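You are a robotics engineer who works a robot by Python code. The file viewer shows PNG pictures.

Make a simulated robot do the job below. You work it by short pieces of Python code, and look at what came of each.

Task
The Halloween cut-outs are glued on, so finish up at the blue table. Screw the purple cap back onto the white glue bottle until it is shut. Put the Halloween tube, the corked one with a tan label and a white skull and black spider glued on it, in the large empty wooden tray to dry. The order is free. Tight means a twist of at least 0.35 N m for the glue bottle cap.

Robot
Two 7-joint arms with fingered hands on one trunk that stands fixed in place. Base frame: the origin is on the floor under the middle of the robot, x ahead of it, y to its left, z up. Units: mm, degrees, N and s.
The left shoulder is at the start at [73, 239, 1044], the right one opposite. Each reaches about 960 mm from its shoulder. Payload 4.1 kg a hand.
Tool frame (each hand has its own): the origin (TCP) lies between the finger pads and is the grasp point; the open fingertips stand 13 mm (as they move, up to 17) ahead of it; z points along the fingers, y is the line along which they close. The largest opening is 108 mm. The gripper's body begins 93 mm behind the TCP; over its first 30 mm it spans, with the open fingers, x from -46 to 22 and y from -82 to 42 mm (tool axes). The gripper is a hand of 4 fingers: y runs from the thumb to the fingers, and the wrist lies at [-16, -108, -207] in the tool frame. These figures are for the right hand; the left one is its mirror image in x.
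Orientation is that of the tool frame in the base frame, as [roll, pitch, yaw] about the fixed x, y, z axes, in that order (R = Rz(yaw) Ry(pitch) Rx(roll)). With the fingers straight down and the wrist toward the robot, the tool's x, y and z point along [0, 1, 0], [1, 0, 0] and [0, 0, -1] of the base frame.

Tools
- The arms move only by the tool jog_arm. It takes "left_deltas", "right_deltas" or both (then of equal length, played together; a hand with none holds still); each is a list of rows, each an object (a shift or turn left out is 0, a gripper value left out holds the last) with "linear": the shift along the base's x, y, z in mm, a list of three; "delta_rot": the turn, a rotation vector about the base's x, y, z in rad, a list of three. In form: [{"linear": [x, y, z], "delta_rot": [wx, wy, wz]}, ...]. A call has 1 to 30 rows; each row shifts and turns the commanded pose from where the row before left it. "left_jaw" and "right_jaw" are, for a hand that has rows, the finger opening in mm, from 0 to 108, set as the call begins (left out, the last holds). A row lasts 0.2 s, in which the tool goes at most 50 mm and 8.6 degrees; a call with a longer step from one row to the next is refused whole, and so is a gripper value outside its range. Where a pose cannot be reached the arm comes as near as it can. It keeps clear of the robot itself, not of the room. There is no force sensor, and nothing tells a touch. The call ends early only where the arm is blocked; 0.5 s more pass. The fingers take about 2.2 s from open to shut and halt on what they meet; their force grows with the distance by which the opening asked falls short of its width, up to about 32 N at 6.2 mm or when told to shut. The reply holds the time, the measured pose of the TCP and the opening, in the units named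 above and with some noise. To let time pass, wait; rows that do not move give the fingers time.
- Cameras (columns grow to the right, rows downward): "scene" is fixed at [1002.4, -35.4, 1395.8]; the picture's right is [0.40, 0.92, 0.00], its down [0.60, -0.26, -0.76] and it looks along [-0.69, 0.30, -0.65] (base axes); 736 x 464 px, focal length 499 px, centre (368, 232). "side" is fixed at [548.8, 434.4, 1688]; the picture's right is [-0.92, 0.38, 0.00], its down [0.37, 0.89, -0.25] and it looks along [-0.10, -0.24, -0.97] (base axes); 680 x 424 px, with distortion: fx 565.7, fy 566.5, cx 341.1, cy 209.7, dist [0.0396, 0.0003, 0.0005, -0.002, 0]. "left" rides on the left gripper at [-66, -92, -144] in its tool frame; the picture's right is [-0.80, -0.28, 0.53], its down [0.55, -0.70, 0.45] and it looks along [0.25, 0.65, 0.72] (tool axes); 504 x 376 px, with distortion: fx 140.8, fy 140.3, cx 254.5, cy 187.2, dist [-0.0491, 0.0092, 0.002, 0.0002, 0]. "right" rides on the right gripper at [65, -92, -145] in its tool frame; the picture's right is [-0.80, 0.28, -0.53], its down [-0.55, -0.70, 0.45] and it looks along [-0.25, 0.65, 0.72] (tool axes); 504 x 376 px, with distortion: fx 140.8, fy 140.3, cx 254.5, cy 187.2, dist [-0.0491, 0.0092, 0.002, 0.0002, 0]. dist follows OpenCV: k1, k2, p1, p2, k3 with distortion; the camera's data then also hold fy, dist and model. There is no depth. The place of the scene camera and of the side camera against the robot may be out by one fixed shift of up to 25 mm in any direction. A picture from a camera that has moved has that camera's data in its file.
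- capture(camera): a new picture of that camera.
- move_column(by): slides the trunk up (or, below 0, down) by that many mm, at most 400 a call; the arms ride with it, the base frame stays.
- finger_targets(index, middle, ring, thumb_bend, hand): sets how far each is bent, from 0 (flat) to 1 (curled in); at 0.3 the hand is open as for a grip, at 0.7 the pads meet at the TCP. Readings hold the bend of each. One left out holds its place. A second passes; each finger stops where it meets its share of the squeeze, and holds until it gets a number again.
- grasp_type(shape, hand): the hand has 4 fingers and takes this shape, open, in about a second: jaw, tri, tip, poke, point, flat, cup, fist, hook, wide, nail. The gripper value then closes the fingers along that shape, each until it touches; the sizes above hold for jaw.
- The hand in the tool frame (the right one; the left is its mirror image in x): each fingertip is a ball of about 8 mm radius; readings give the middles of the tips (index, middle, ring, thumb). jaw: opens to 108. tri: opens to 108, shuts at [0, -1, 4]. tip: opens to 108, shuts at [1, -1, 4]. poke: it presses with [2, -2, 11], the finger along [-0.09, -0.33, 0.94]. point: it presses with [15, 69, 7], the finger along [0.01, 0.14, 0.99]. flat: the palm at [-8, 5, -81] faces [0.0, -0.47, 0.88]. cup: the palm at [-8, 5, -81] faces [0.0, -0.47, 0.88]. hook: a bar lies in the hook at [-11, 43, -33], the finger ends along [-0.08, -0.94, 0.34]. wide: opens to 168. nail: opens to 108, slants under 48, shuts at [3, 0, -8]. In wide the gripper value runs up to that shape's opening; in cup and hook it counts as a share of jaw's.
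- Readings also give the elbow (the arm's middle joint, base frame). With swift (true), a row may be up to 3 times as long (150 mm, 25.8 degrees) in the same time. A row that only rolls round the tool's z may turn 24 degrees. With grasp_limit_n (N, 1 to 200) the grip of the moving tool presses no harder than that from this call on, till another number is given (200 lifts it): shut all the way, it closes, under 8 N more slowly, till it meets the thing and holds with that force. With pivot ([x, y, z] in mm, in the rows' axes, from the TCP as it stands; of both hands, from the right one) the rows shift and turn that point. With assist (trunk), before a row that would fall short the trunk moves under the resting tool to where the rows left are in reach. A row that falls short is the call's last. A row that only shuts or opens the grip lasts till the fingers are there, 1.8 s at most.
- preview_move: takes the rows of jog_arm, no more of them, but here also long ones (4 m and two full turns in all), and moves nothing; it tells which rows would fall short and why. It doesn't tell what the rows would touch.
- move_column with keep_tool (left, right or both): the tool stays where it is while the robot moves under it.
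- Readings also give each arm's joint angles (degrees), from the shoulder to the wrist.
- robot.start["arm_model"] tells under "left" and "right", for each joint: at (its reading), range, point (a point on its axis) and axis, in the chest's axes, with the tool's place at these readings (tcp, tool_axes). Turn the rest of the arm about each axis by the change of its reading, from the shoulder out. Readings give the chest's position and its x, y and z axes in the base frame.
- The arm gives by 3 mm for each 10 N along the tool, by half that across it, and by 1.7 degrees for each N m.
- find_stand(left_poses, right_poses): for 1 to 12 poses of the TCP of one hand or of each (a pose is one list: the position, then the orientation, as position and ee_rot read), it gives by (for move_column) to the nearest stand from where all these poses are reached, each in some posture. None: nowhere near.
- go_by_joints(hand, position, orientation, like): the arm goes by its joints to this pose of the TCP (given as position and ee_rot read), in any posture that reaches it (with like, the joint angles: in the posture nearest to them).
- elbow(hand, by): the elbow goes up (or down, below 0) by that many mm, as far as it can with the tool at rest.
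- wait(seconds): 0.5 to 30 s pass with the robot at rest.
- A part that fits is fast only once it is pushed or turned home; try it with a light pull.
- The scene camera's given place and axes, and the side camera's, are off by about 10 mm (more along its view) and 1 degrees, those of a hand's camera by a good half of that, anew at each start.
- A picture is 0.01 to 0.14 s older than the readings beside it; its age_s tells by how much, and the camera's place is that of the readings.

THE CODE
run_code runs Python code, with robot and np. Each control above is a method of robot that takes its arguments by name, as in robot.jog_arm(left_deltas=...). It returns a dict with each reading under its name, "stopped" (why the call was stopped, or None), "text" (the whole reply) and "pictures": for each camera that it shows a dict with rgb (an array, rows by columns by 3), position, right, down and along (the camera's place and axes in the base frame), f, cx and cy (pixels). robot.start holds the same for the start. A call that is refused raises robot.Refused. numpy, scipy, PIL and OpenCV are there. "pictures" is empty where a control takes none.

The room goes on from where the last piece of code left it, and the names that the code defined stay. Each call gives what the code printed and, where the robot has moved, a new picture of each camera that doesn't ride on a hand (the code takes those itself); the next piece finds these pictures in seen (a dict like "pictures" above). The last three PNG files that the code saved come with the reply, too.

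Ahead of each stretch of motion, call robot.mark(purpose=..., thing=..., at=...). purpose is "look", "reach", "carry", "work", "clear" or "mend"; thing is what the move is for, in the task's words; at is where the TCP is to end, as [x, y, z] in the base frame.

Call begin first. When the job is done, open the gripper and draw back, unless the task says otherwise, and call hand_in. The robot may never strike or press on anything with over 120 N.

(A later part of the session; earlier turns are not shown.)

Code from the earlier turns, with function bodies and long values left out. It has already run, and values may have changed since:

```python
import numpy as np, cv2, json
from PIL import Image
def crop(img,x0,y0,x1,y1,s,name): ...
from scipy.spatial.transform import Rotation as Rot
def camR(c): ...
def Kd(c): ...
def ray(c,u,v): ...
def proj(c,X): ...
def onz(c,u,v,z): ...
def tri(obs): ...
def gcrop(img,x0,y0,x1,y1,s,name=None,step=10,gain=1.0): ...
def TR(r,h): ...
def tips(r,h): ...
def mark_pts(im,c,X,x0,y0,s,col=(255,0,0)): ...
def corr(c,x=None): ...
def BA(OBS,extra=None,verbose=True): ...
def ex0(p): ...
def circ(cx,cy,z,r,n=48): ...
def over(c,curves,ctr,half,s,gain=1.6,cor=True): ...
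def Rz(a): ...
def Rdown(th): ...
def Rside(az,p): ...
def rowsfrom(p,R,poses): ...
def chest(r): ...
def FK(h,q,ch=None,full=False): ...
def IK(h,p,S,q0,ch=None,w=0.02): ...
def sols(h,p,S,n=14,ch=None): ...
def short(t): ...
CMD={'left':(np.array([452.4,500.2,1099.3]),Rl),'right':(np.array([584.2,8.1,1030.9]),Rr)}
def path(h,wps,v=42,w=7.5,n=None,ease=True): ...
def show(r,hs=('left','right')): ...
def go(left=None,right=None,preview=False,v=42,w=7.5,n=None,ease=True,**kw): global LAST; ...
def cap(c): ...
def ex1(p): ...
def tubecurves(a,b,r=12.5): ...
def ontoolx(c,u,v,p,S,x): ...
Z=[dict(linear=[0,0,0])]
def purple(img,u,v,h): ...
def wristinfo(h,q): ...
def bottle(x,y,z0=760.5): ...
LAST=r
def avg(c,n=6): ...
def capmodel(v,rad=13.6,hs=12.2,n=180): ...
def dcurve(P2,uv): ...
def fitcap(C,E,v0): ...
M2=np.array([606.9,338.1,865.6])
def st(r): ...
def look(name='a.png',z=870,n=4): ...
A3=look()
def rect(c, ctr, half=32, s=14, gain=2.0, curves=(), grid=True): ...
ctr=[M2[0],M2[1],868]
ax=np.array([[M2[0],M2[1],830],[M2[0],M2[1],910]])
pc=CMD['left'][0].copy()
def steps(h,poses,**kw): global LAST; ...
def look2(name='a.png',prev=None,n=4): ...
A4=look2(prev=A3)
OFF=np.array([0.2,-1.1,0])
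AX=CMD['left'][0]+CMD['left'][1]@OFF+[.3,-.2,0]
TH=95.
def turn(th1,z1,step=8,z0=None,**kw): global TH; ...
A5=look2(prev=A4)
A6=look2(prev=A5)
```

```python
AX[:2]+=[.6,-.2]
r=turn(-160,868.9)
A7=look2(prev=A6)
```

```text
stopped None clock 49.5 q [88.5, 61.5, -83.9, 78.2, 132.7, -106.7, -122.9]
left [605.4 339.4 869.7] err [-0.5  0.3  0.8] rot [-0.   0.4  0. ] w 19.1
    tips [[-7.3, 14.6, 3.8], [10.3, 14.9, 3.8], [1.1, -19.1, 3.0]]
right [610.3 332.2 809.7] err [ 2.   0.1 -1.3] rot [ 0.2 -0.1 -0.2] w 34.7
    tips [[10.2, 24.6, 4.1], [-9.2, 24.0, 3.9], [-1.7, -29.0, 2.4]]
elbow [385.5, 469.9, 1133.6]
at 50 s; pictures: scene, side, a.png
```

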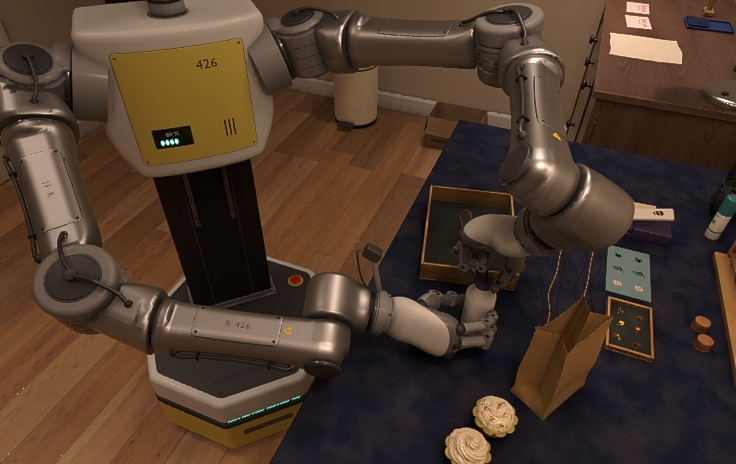

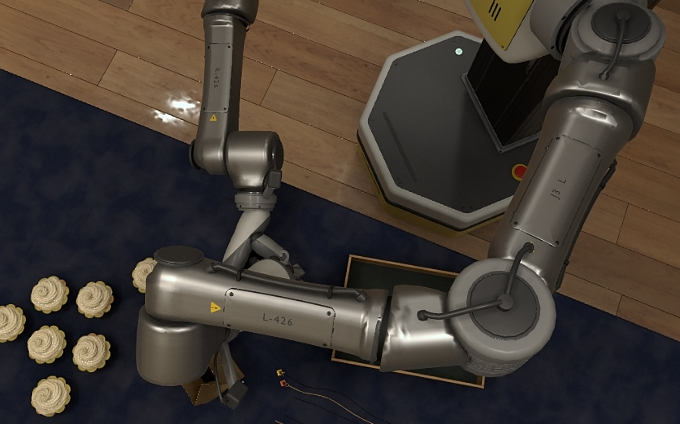

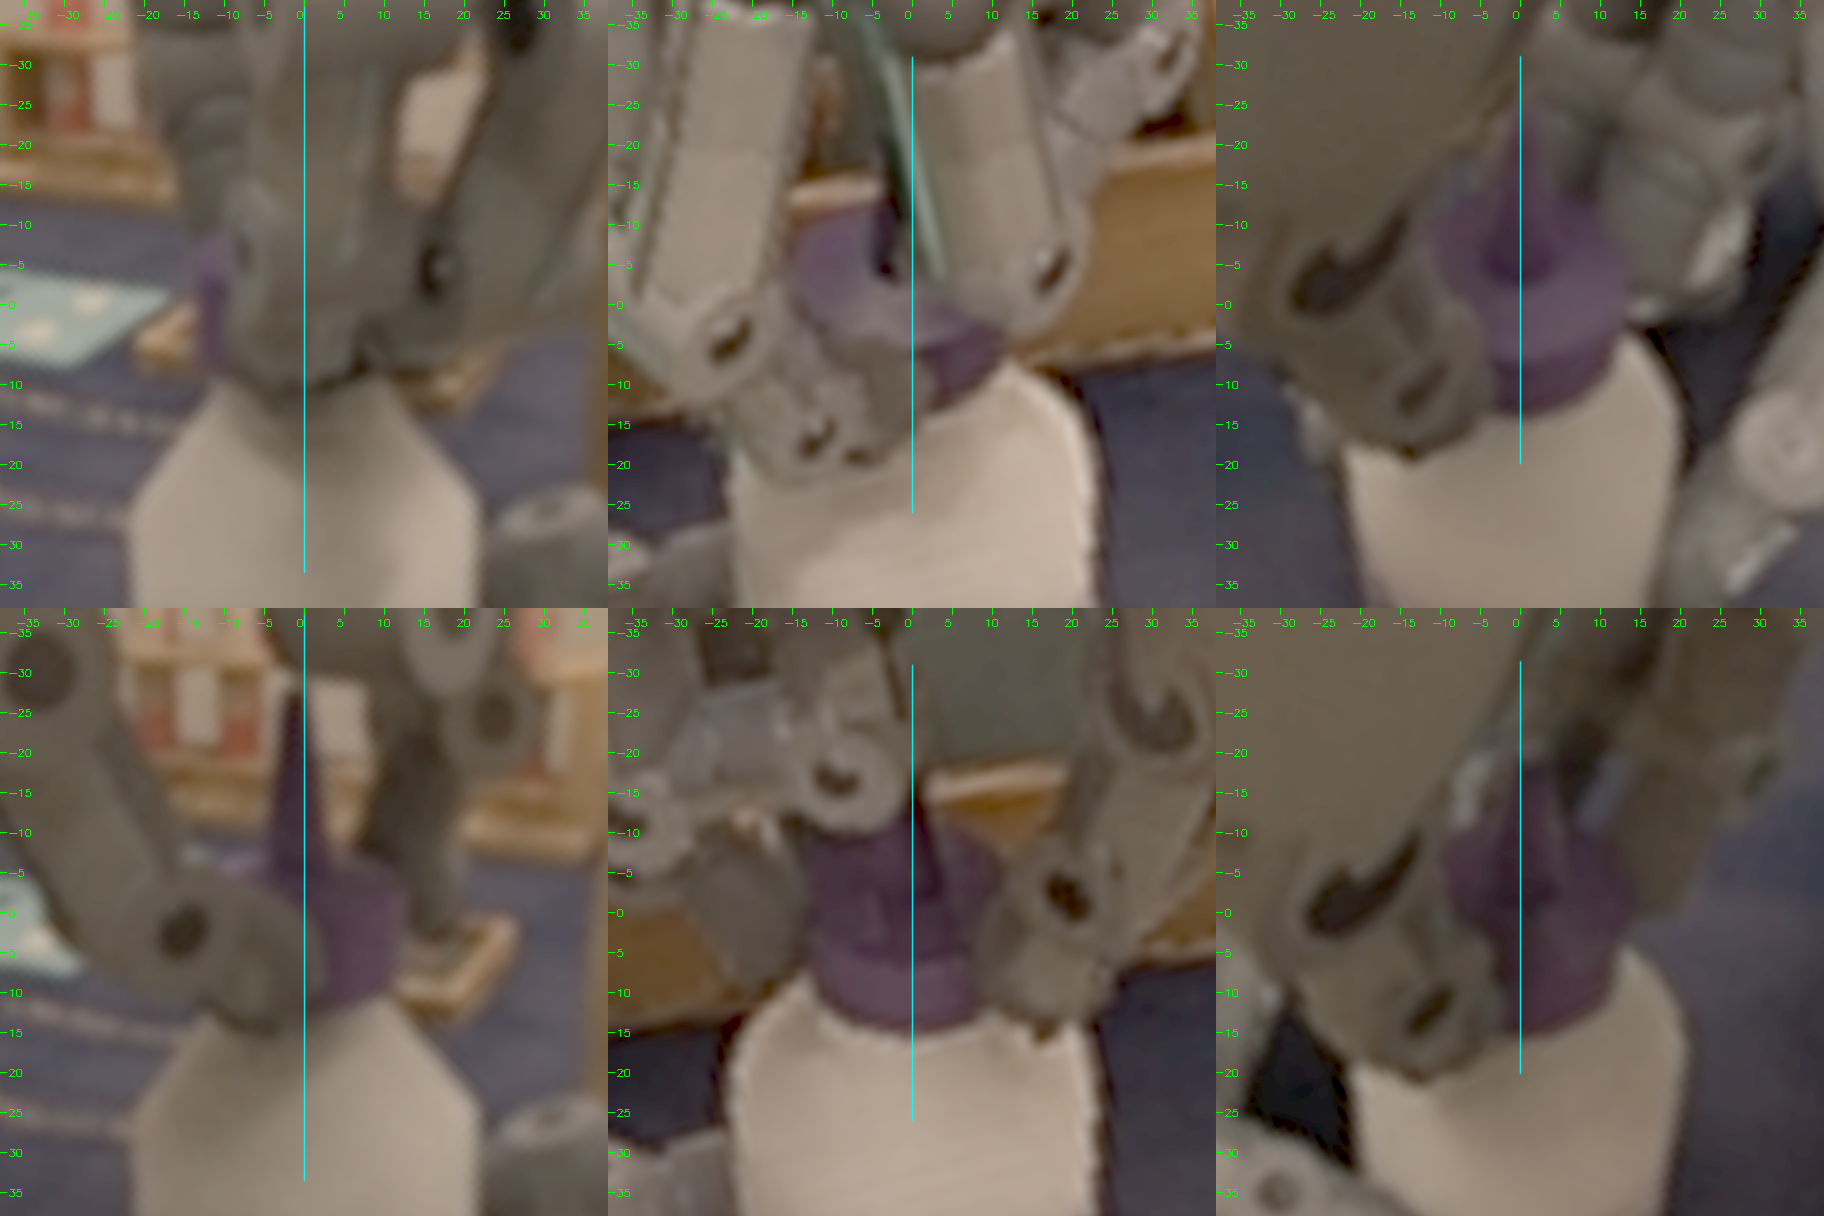

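```python
pc,S=CMD['left']
r=steps('left',[(pc+[0,0,-1.3],S),(pc+[0,0,-2.5],S)])
A8=look2(prev=A7)
```

```text
stopped None clock 50.4 q [88.3, 61.5, -83.7, 78.1, 132.6, -106.7, -123.0]
left [604.1 337.7 870.4] err [-1.8 -1.4  4. ] rot [-0.1  0.4  0. ] w 19.6
    tips [[-9.2, 15.0, 3.5], [10.3, 14.9, 3.8], [1.1, -19.1, 3.0]]
right [609.9 332.  808.4] err [ 1.6 -0.1 -2.6] rot [ 0.2  0.  -0.2] w 34.7
    tips [[10.2, 24.6, 4.1], [-9.2, 24.0, 3.9], [-1.7, -29.0, 2.4]]
at 50 s; pictures: scene, side, a.png
```

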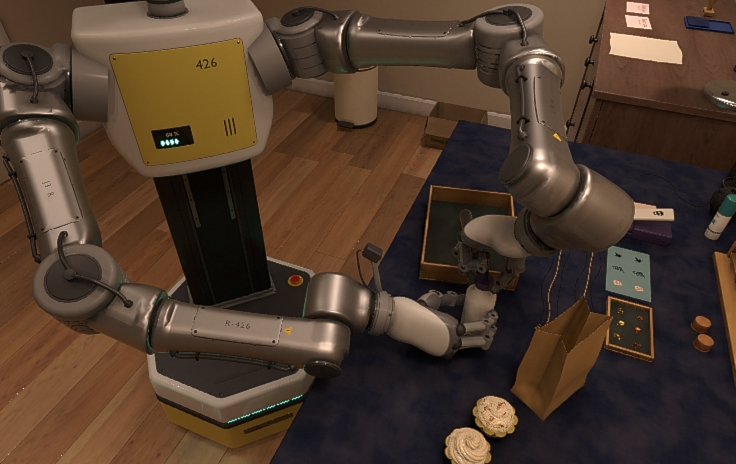

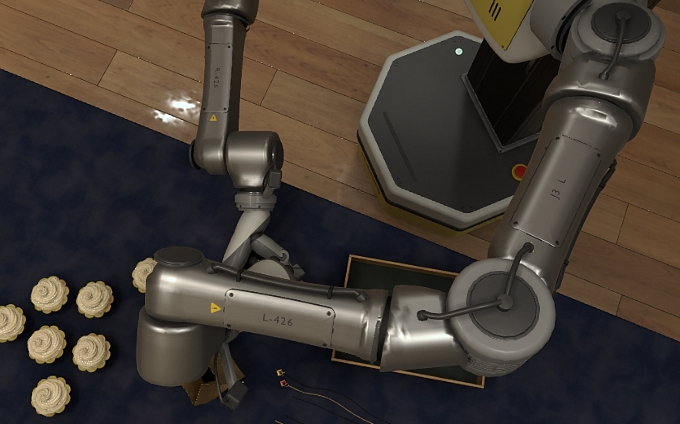

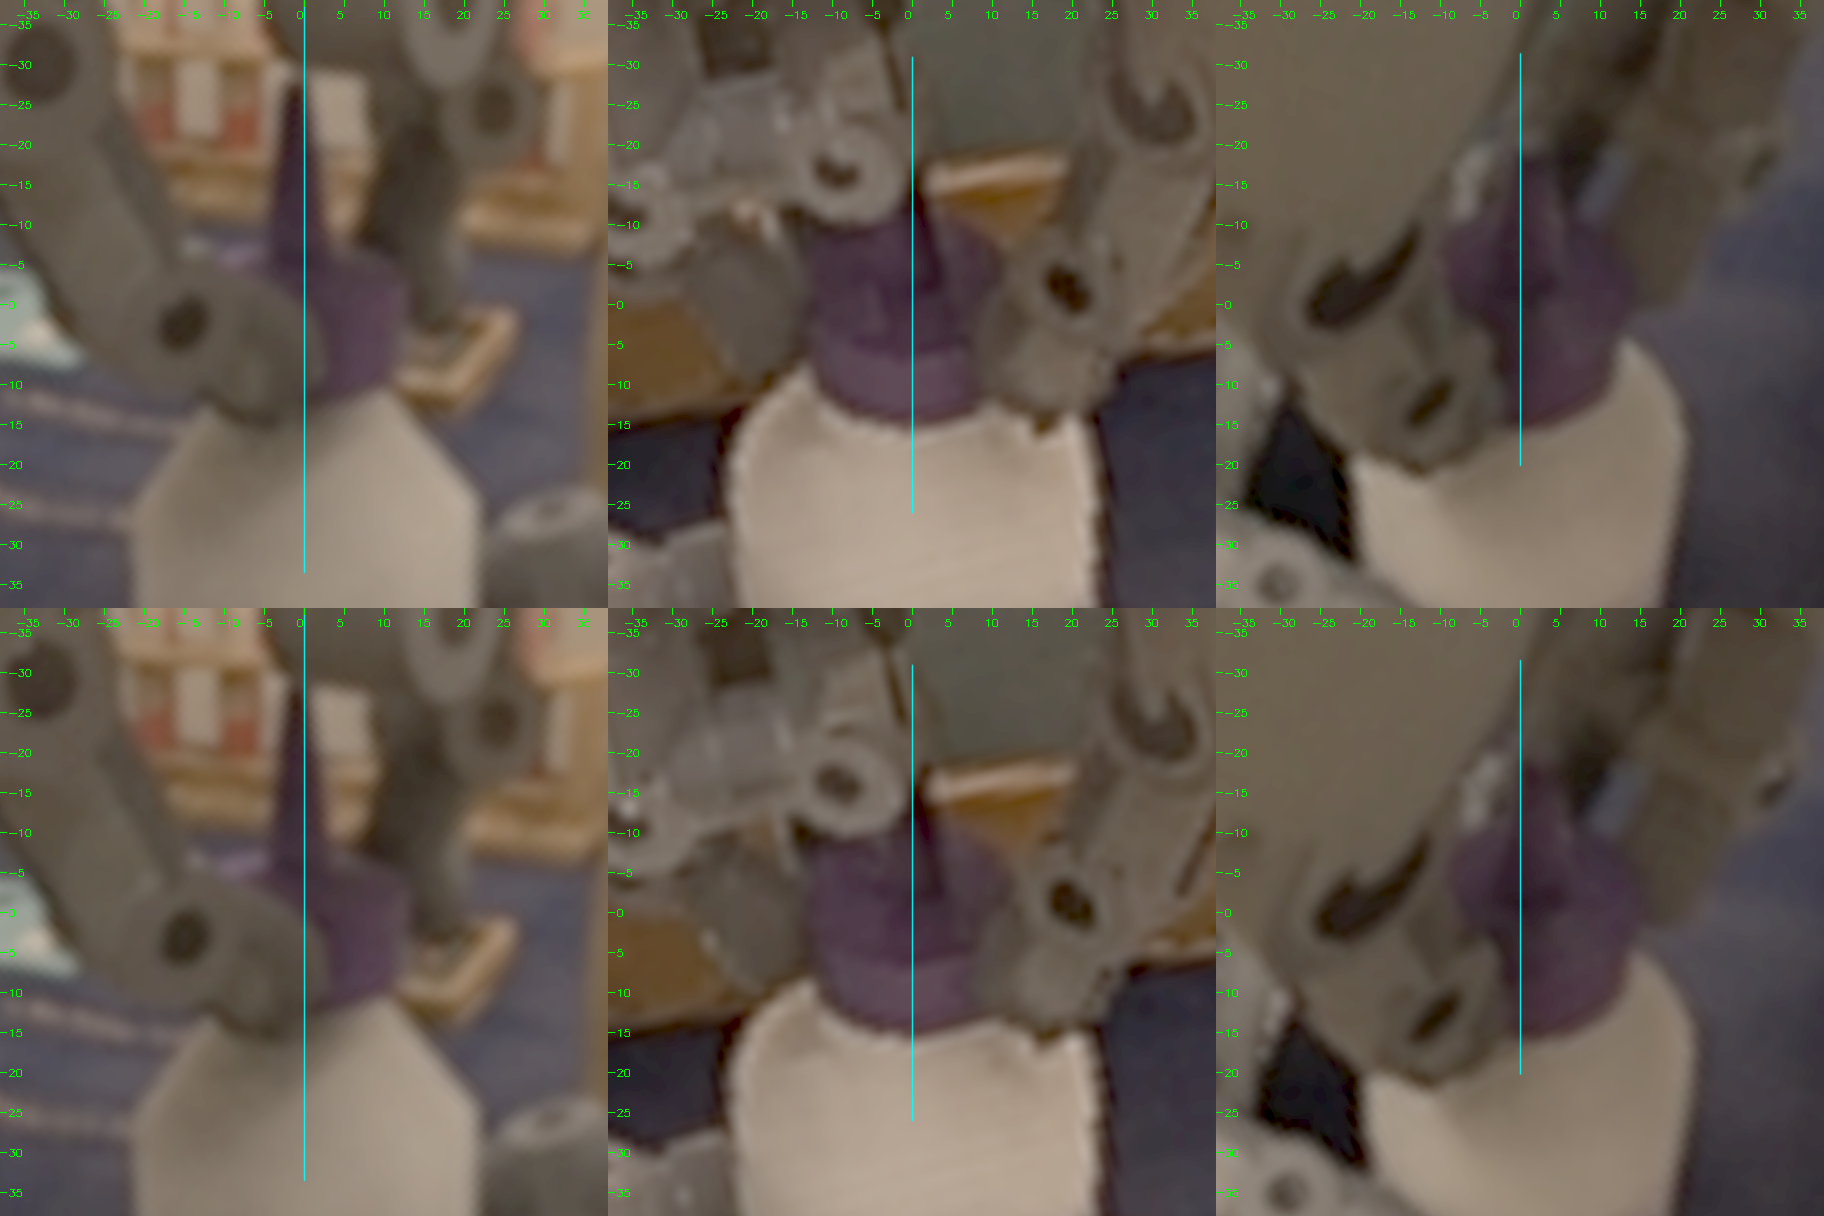

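```python
def label(A):
    return np.hstack([rect(A[c],[M2[0],M2[1],815],60,5,gain=1.8) for c in ('scene','left')])
r=turn(-190,867.3,z0=867.8,step=6)
A9=look2(prev=A8)
Image.fromarray(np.vstack([label(A8),label(A9)])).save('b.png')
```

```text
stopped None clock 51.9 q [94.7, 58.3, -93.2, 82.8, 125.8, -110.8, -147.9]
left [604.  337.9 870.3] err [-1.9 -1.8  3. ] rot [-0.2  0.4 -0. ] w 18.3
    tips [[-10.1, 14.0, 4.2], [10.3, 14.9, 3.8], [1.1, -19.1, 3.0]]
right [609.8 332.  808.5] err [ 1.5 -0.1 -2.5] rot [ 0.2 -0.1 -0.2] w 34.7
    tips [[10.2, 24.6, 4.1], [-9.2, 24.0, 3.9], [-1.7, -29.0, 2.4]]
elbow [401.1, 444.0, 1153.8]
at 52 s; pictures: scene, side, a.png, b.png
```

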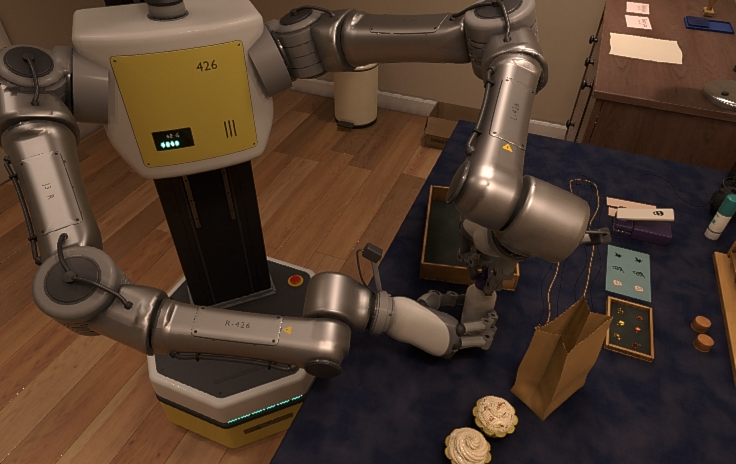

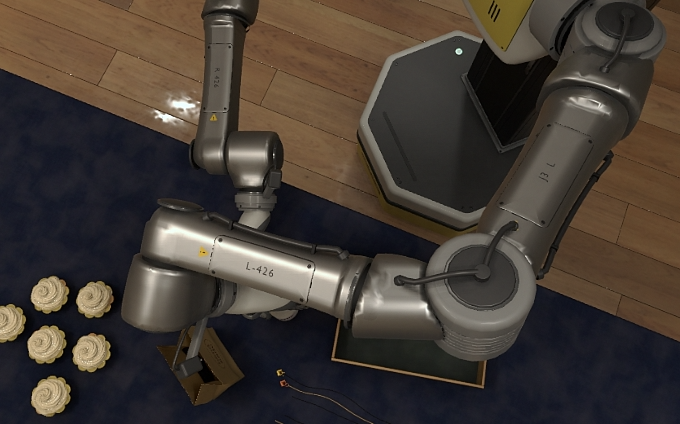

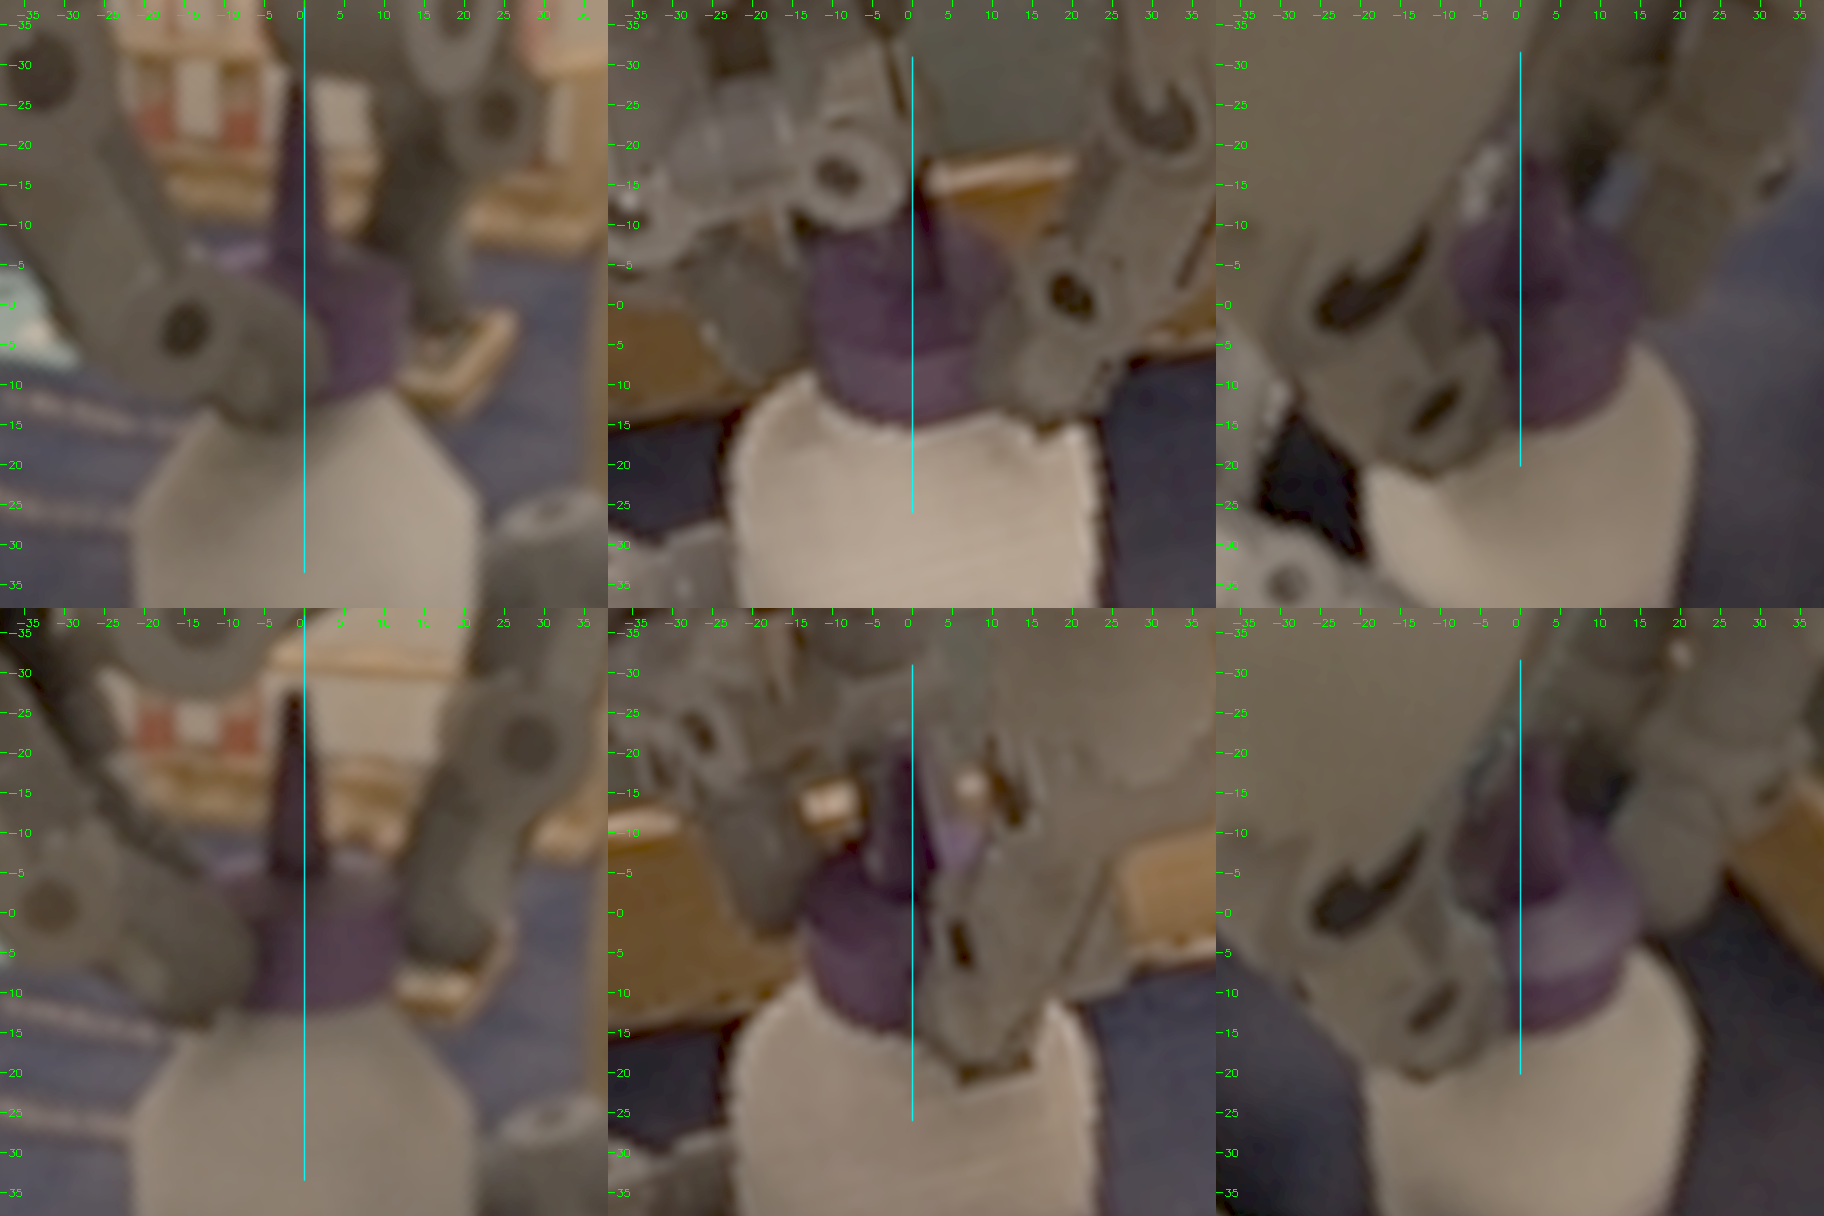

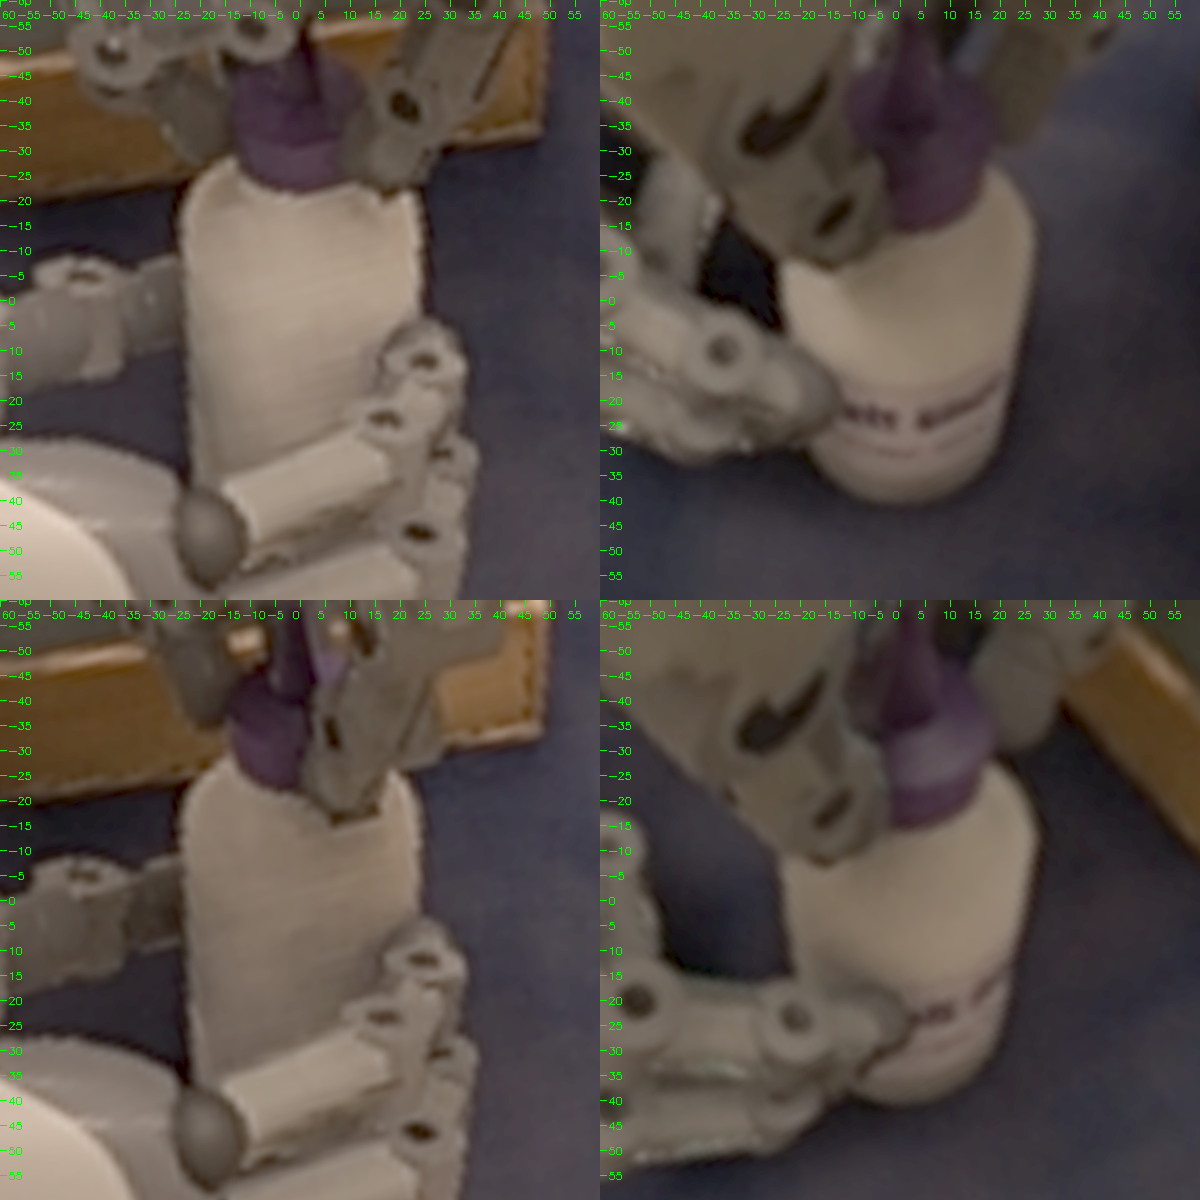

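```python
r=turn(-214,867.3,step=8)
A10={c:avg(c,4) for c in ['right']}
robot.mark(purpose='reach',thing='purple cap',at=[606,339,868])
r=robot.jog_arm(left_deltas=Z,left_jaw=50); st(r)
A11={c:avg(c,4) for c in ['right','scene','left']}
pc,S=CMD['left']
N=20; wts=np.ones(N); wts[0]=.5; wts[-1]=.5; ths=TH+(88-TH)*np.cumsum(wts)/wts.sum()
poses=[(pc,Rdown(t)) for t in ths]
print(pc,robot.preview_move(left_deltas=rowsfrom(pc,S,poses))['text'])
Image.fromarray(np.hstack([rect(B[c],ctr,38,6,curves=[ax]) for B,c in ((A10,'right'),(A11,'right'),(A11,'scene'),(A11,'left'))])).save('a.png')
```

```text
stopped None clock 53.1 q [97.5, 58.2, -97.2, 91.7, 115.8, -110.3, -165.2]
left [604.9 340.8 869. ] err [-1.3  0.7  1.7] rot [0. 0. 0.] w 18.4
    tips [[-9.2, 15.3, 4.8], [8.5, 15.7, 3.9], [1.1, -19.1, 3.0]]
right [610.  332.1 808.5] err [ 1.7  0.  -2.5] rot [ 0.2  0.  -0.2] w 34.7
    tips [[8.6, 24.8, 4.3], [-9.2, 24.0, 3.9], [-1.7, -29.0, 2.4]]
elbow [398.0, 438.9, 1169.7]
left [605.1 340.3 868.7] err [-1.1  0.2  1.4] rot [-0.1  0.1  0. ] w 50.3
    tips [[-9.1, 31.9, 3.9], [8.6, 33.2, 3.7], [2.9, -33.5, 3.1]]
right [609.8 332.  808.3] err [ 1.5 -0.1 -2.7] rot [ 0.1 -0.  -0.2] w 33.7
    tips [[10.8, 24.5, 3.9], [-9.2, 25.3, 4.8], [-1.7, -29.0, 2.4]]
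[606.2 340.1 867.3] every row is in reach
left fingertips at the last pose, as now bent (base frame): [[615.0, 371.0, 865.0], [597.0, 373.0, 865.0], [578.0, 333.0, 929.0], [601.0, 307.0, 866.0]]
at 55 s; pictures: scene, side, a.png
```

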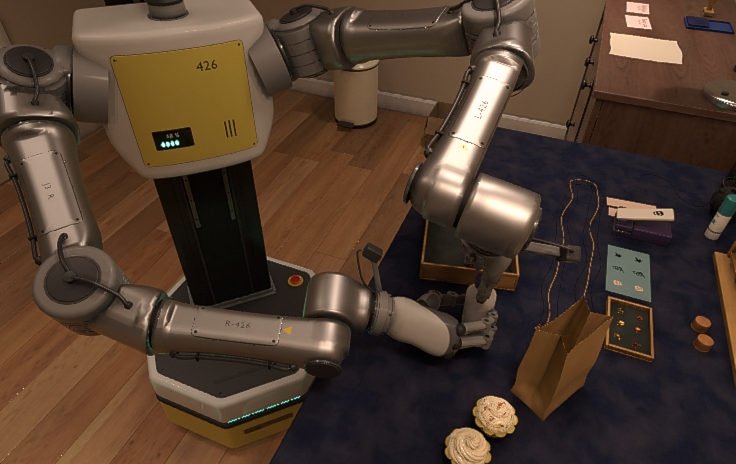

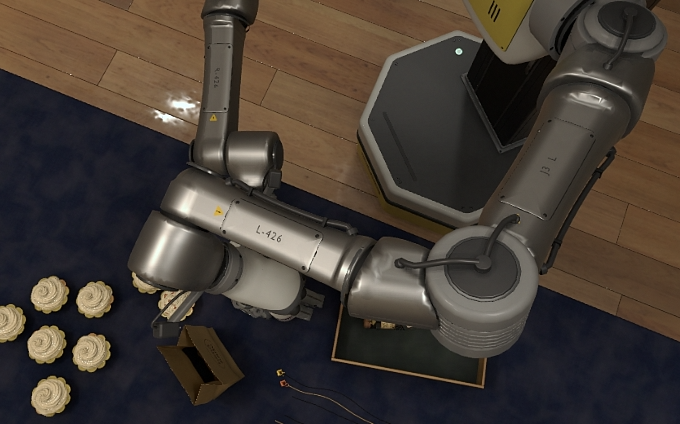

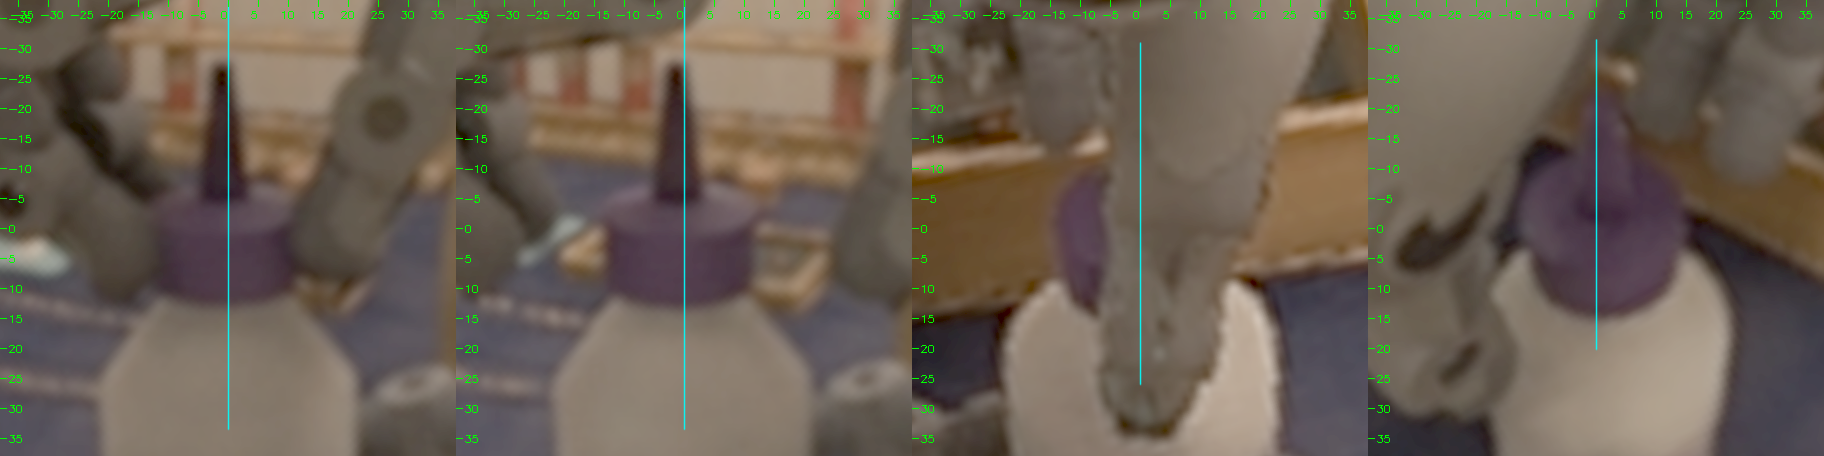

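```python
r=steps('left',poses); TH=88.
A12={c:avg(c,3) for c in ['right','scene','left']}
r=robot.jog_arm(left_deltas=Z*3,left_jaw=0,grasp_limit_n=22); LAST=r; st(r)
A13={c:avg(c,3) for c in ['right','scene','left']}
Image.fromarray(np.vstack([np.hstack([rect(B[c],ctr,38,8,curves=[ax]) for c in ('right','scene','left')]) for B in (A12,A13)])).save('a.png')
```

```text
stopped None clock 59.8 q [109.3, 63.9, -115.1, 116.8, 88.0, -92.2, 155.6]
left [604.8 340.6 869. ] err [-1.4  0.5  1.7] rot [-0.2  0.  -0.1] w 50.3
    tips [[-9.1, 31.9, 3.9], [8.6, 33.2, 3.7], [2.9, -33.5, 3.1]]
right [609.7 331.8 808.4] err [ 1.4 -0.3 -2.6] rot [ 0.1 -0.  -0.2] w 33.5
    tips [[9.4, 25.6, 3.8], [-9.4, 25.3, 3.7], [-1.7, -28.0, 3.0]]
left [604.7 340.7 868.9] err [-1.5  0.6  1.6] rot [-0.1  0.1 -0.2] w 19.7
    tips [[-9.9, 15.7, 4.2], [8.3, 15.1, 4.3], [0.9, -19.6, 2.9]]
right [609.7 331.7 808.5] err [ 1.4 -0.4 -2.5] rot [ 0.2  0.  -0.1] w 33.5
    tips [[9.4, 25.6, 3.8], [-9.4, 25.3, 3.7], [-1.7, -28.0, 3.0]]
at 62 s; pictures: scene, side, a.png
```

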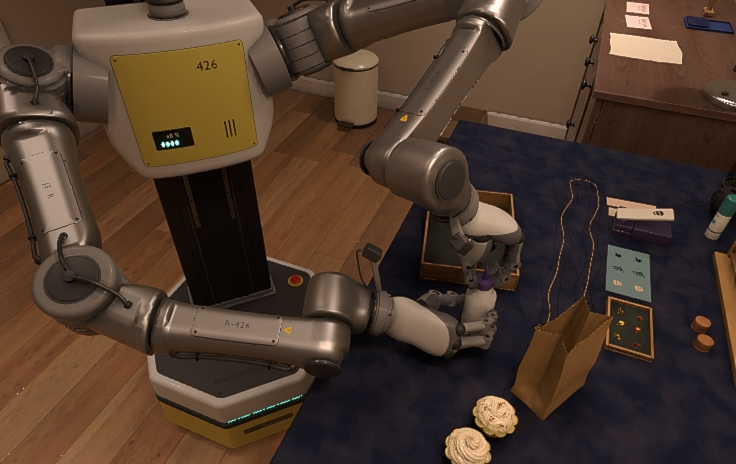

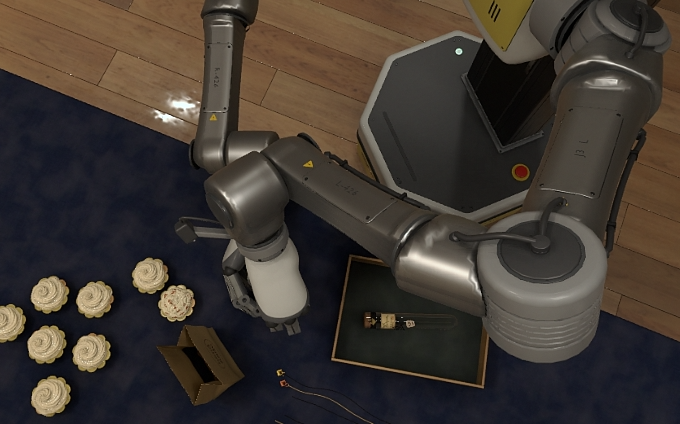

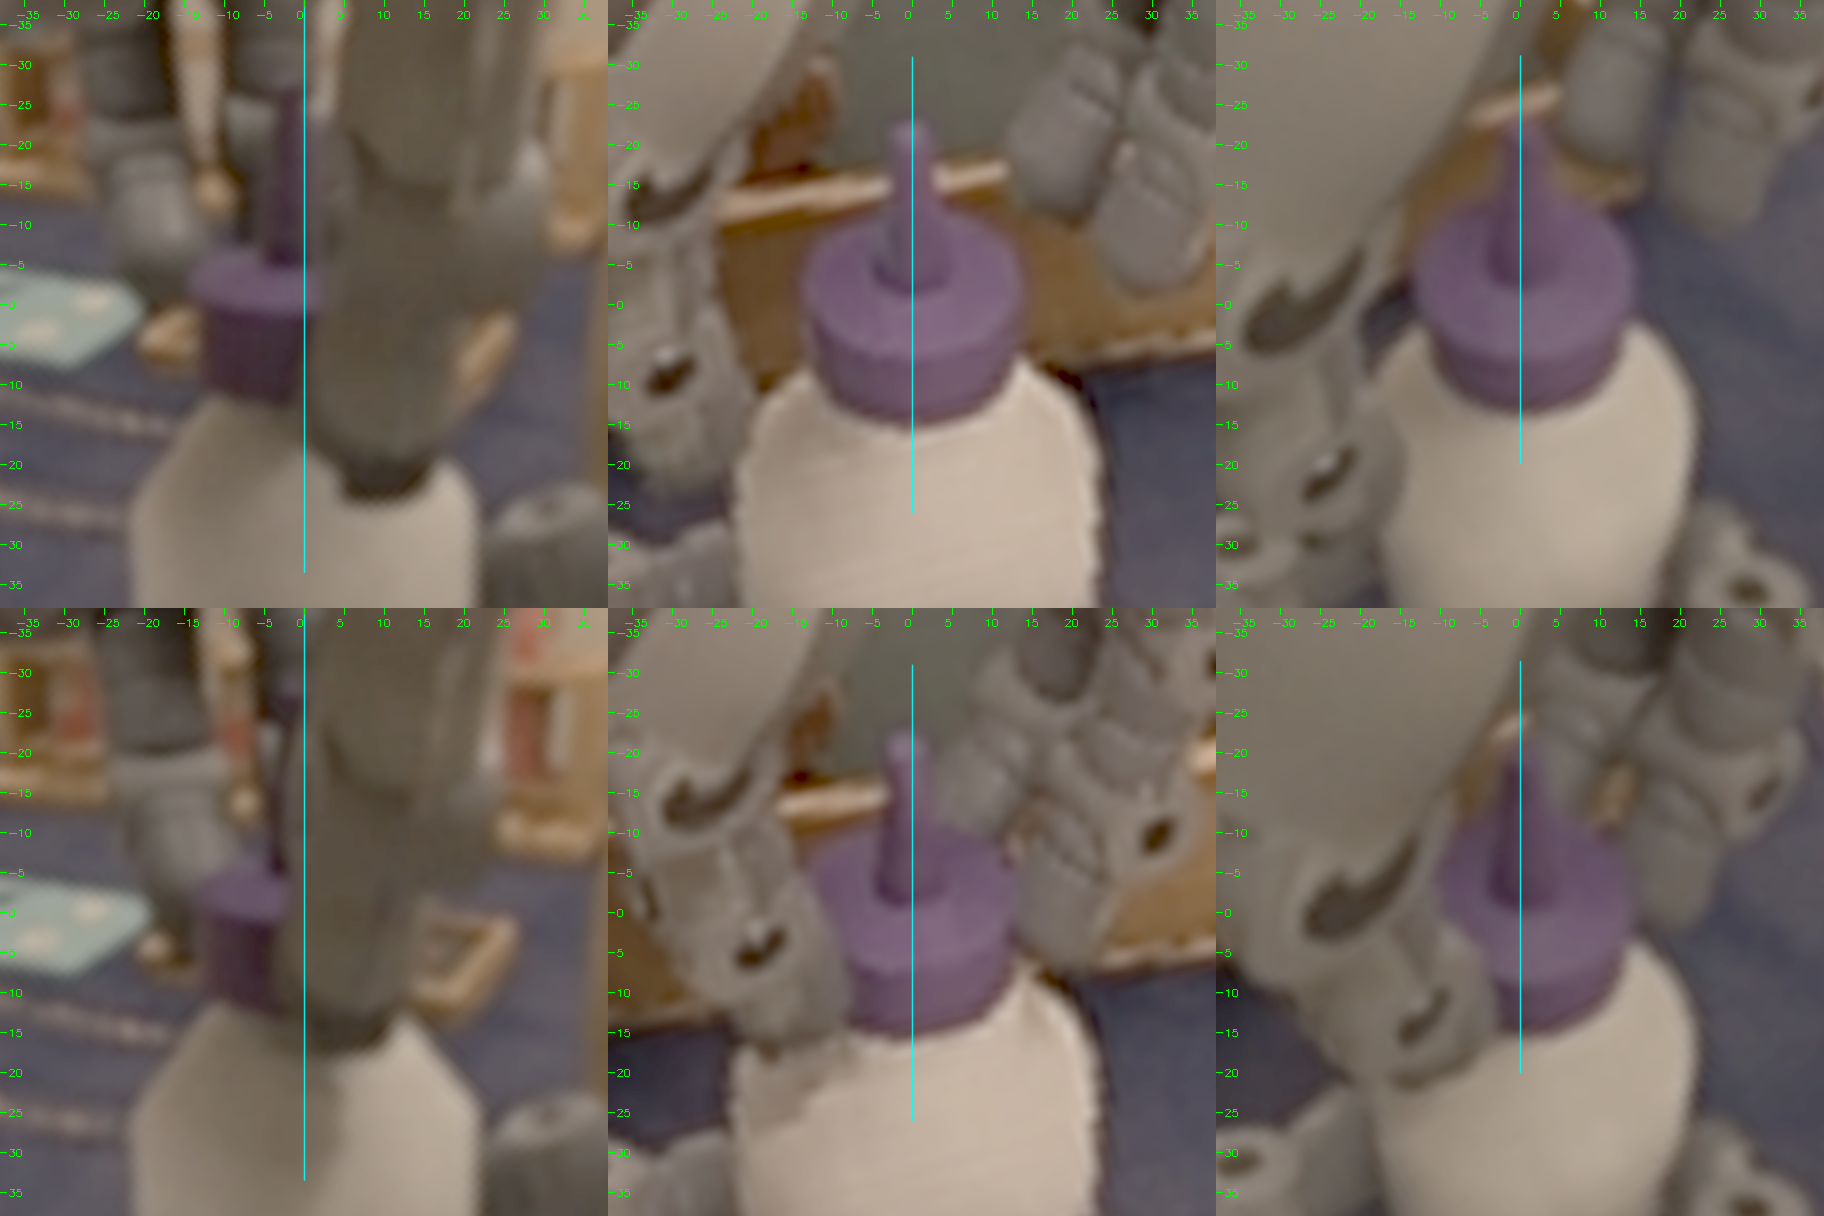

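```python
robot.mark(purpose='work',thing='purple cap',at=[606,339,867])
def tw(r,h='left'):
    p,S=TR(r,h); return np.degrees(Rot.from_matrix(S@CMD[h][1].T).as_rotvec())[2]
AX[:2]=[606.7,339.2]
zc=866.6; prev=A13
for t in (25,-35):
    zc1=zc-(TH-t)/360*3
    r=turn(t,zc1,z0=zc); zc=zc1
    if r is None or r['stopped'] or tw(r)>0.3: break
A14=look2(prev=A13)
```

```text
stopped None clock 64.4 q [106.5, 81.4, -119.5, 130.3, 51.6, -63.9, 107.4]
left [606.  340.6 866.6] err [-1.8  1.1  0.5] rot [ 0.4 -0.4 -0.2] w 19.5
    tips [[-9.9, 15.7, 4.2], [8.3, 15.1, 4.3], [1.4, -20.1, 2.9]]
right [609.5 331.9 808.4] err [ 1.2 -0.2 -2.6] rot [ 0.2  0.1 -0.2] w 33.5
    tips [[9.4, 25.6, 3.8], [-9.4, 25.3, 3.7], [-1.7, -28.0, 3.0]]
elbow [278.4, 537.8, 1207.2]
stopped None clock 67.2 q [110.3, 87.7, -123.0, 121.4, 87.4, -25.9, 19.8]
left [606.3 338.3 866.5] err [-1.2 -0.1  0.9] rot [-0.1 -0.3 -0. ] w 18.3
    tips [[-9.9, 15.7, 4.2], [8.3, 15.1, 4.3], [1.3, -18.9, 1.6]]
right [609.3 331.9 809. ] err [ 1.  -0.2 -2. ] rot [ 0.2  0.  -0.2] w 33.5
    tips [[9.4, 25.6, 3.8], [-9.4, 24.5, 4.1], [-1.7, -28.0, 3.0]]
elbow [237.0, 554.5, 1210.7]
at 67 s; pictures: scene, side, a.png
```

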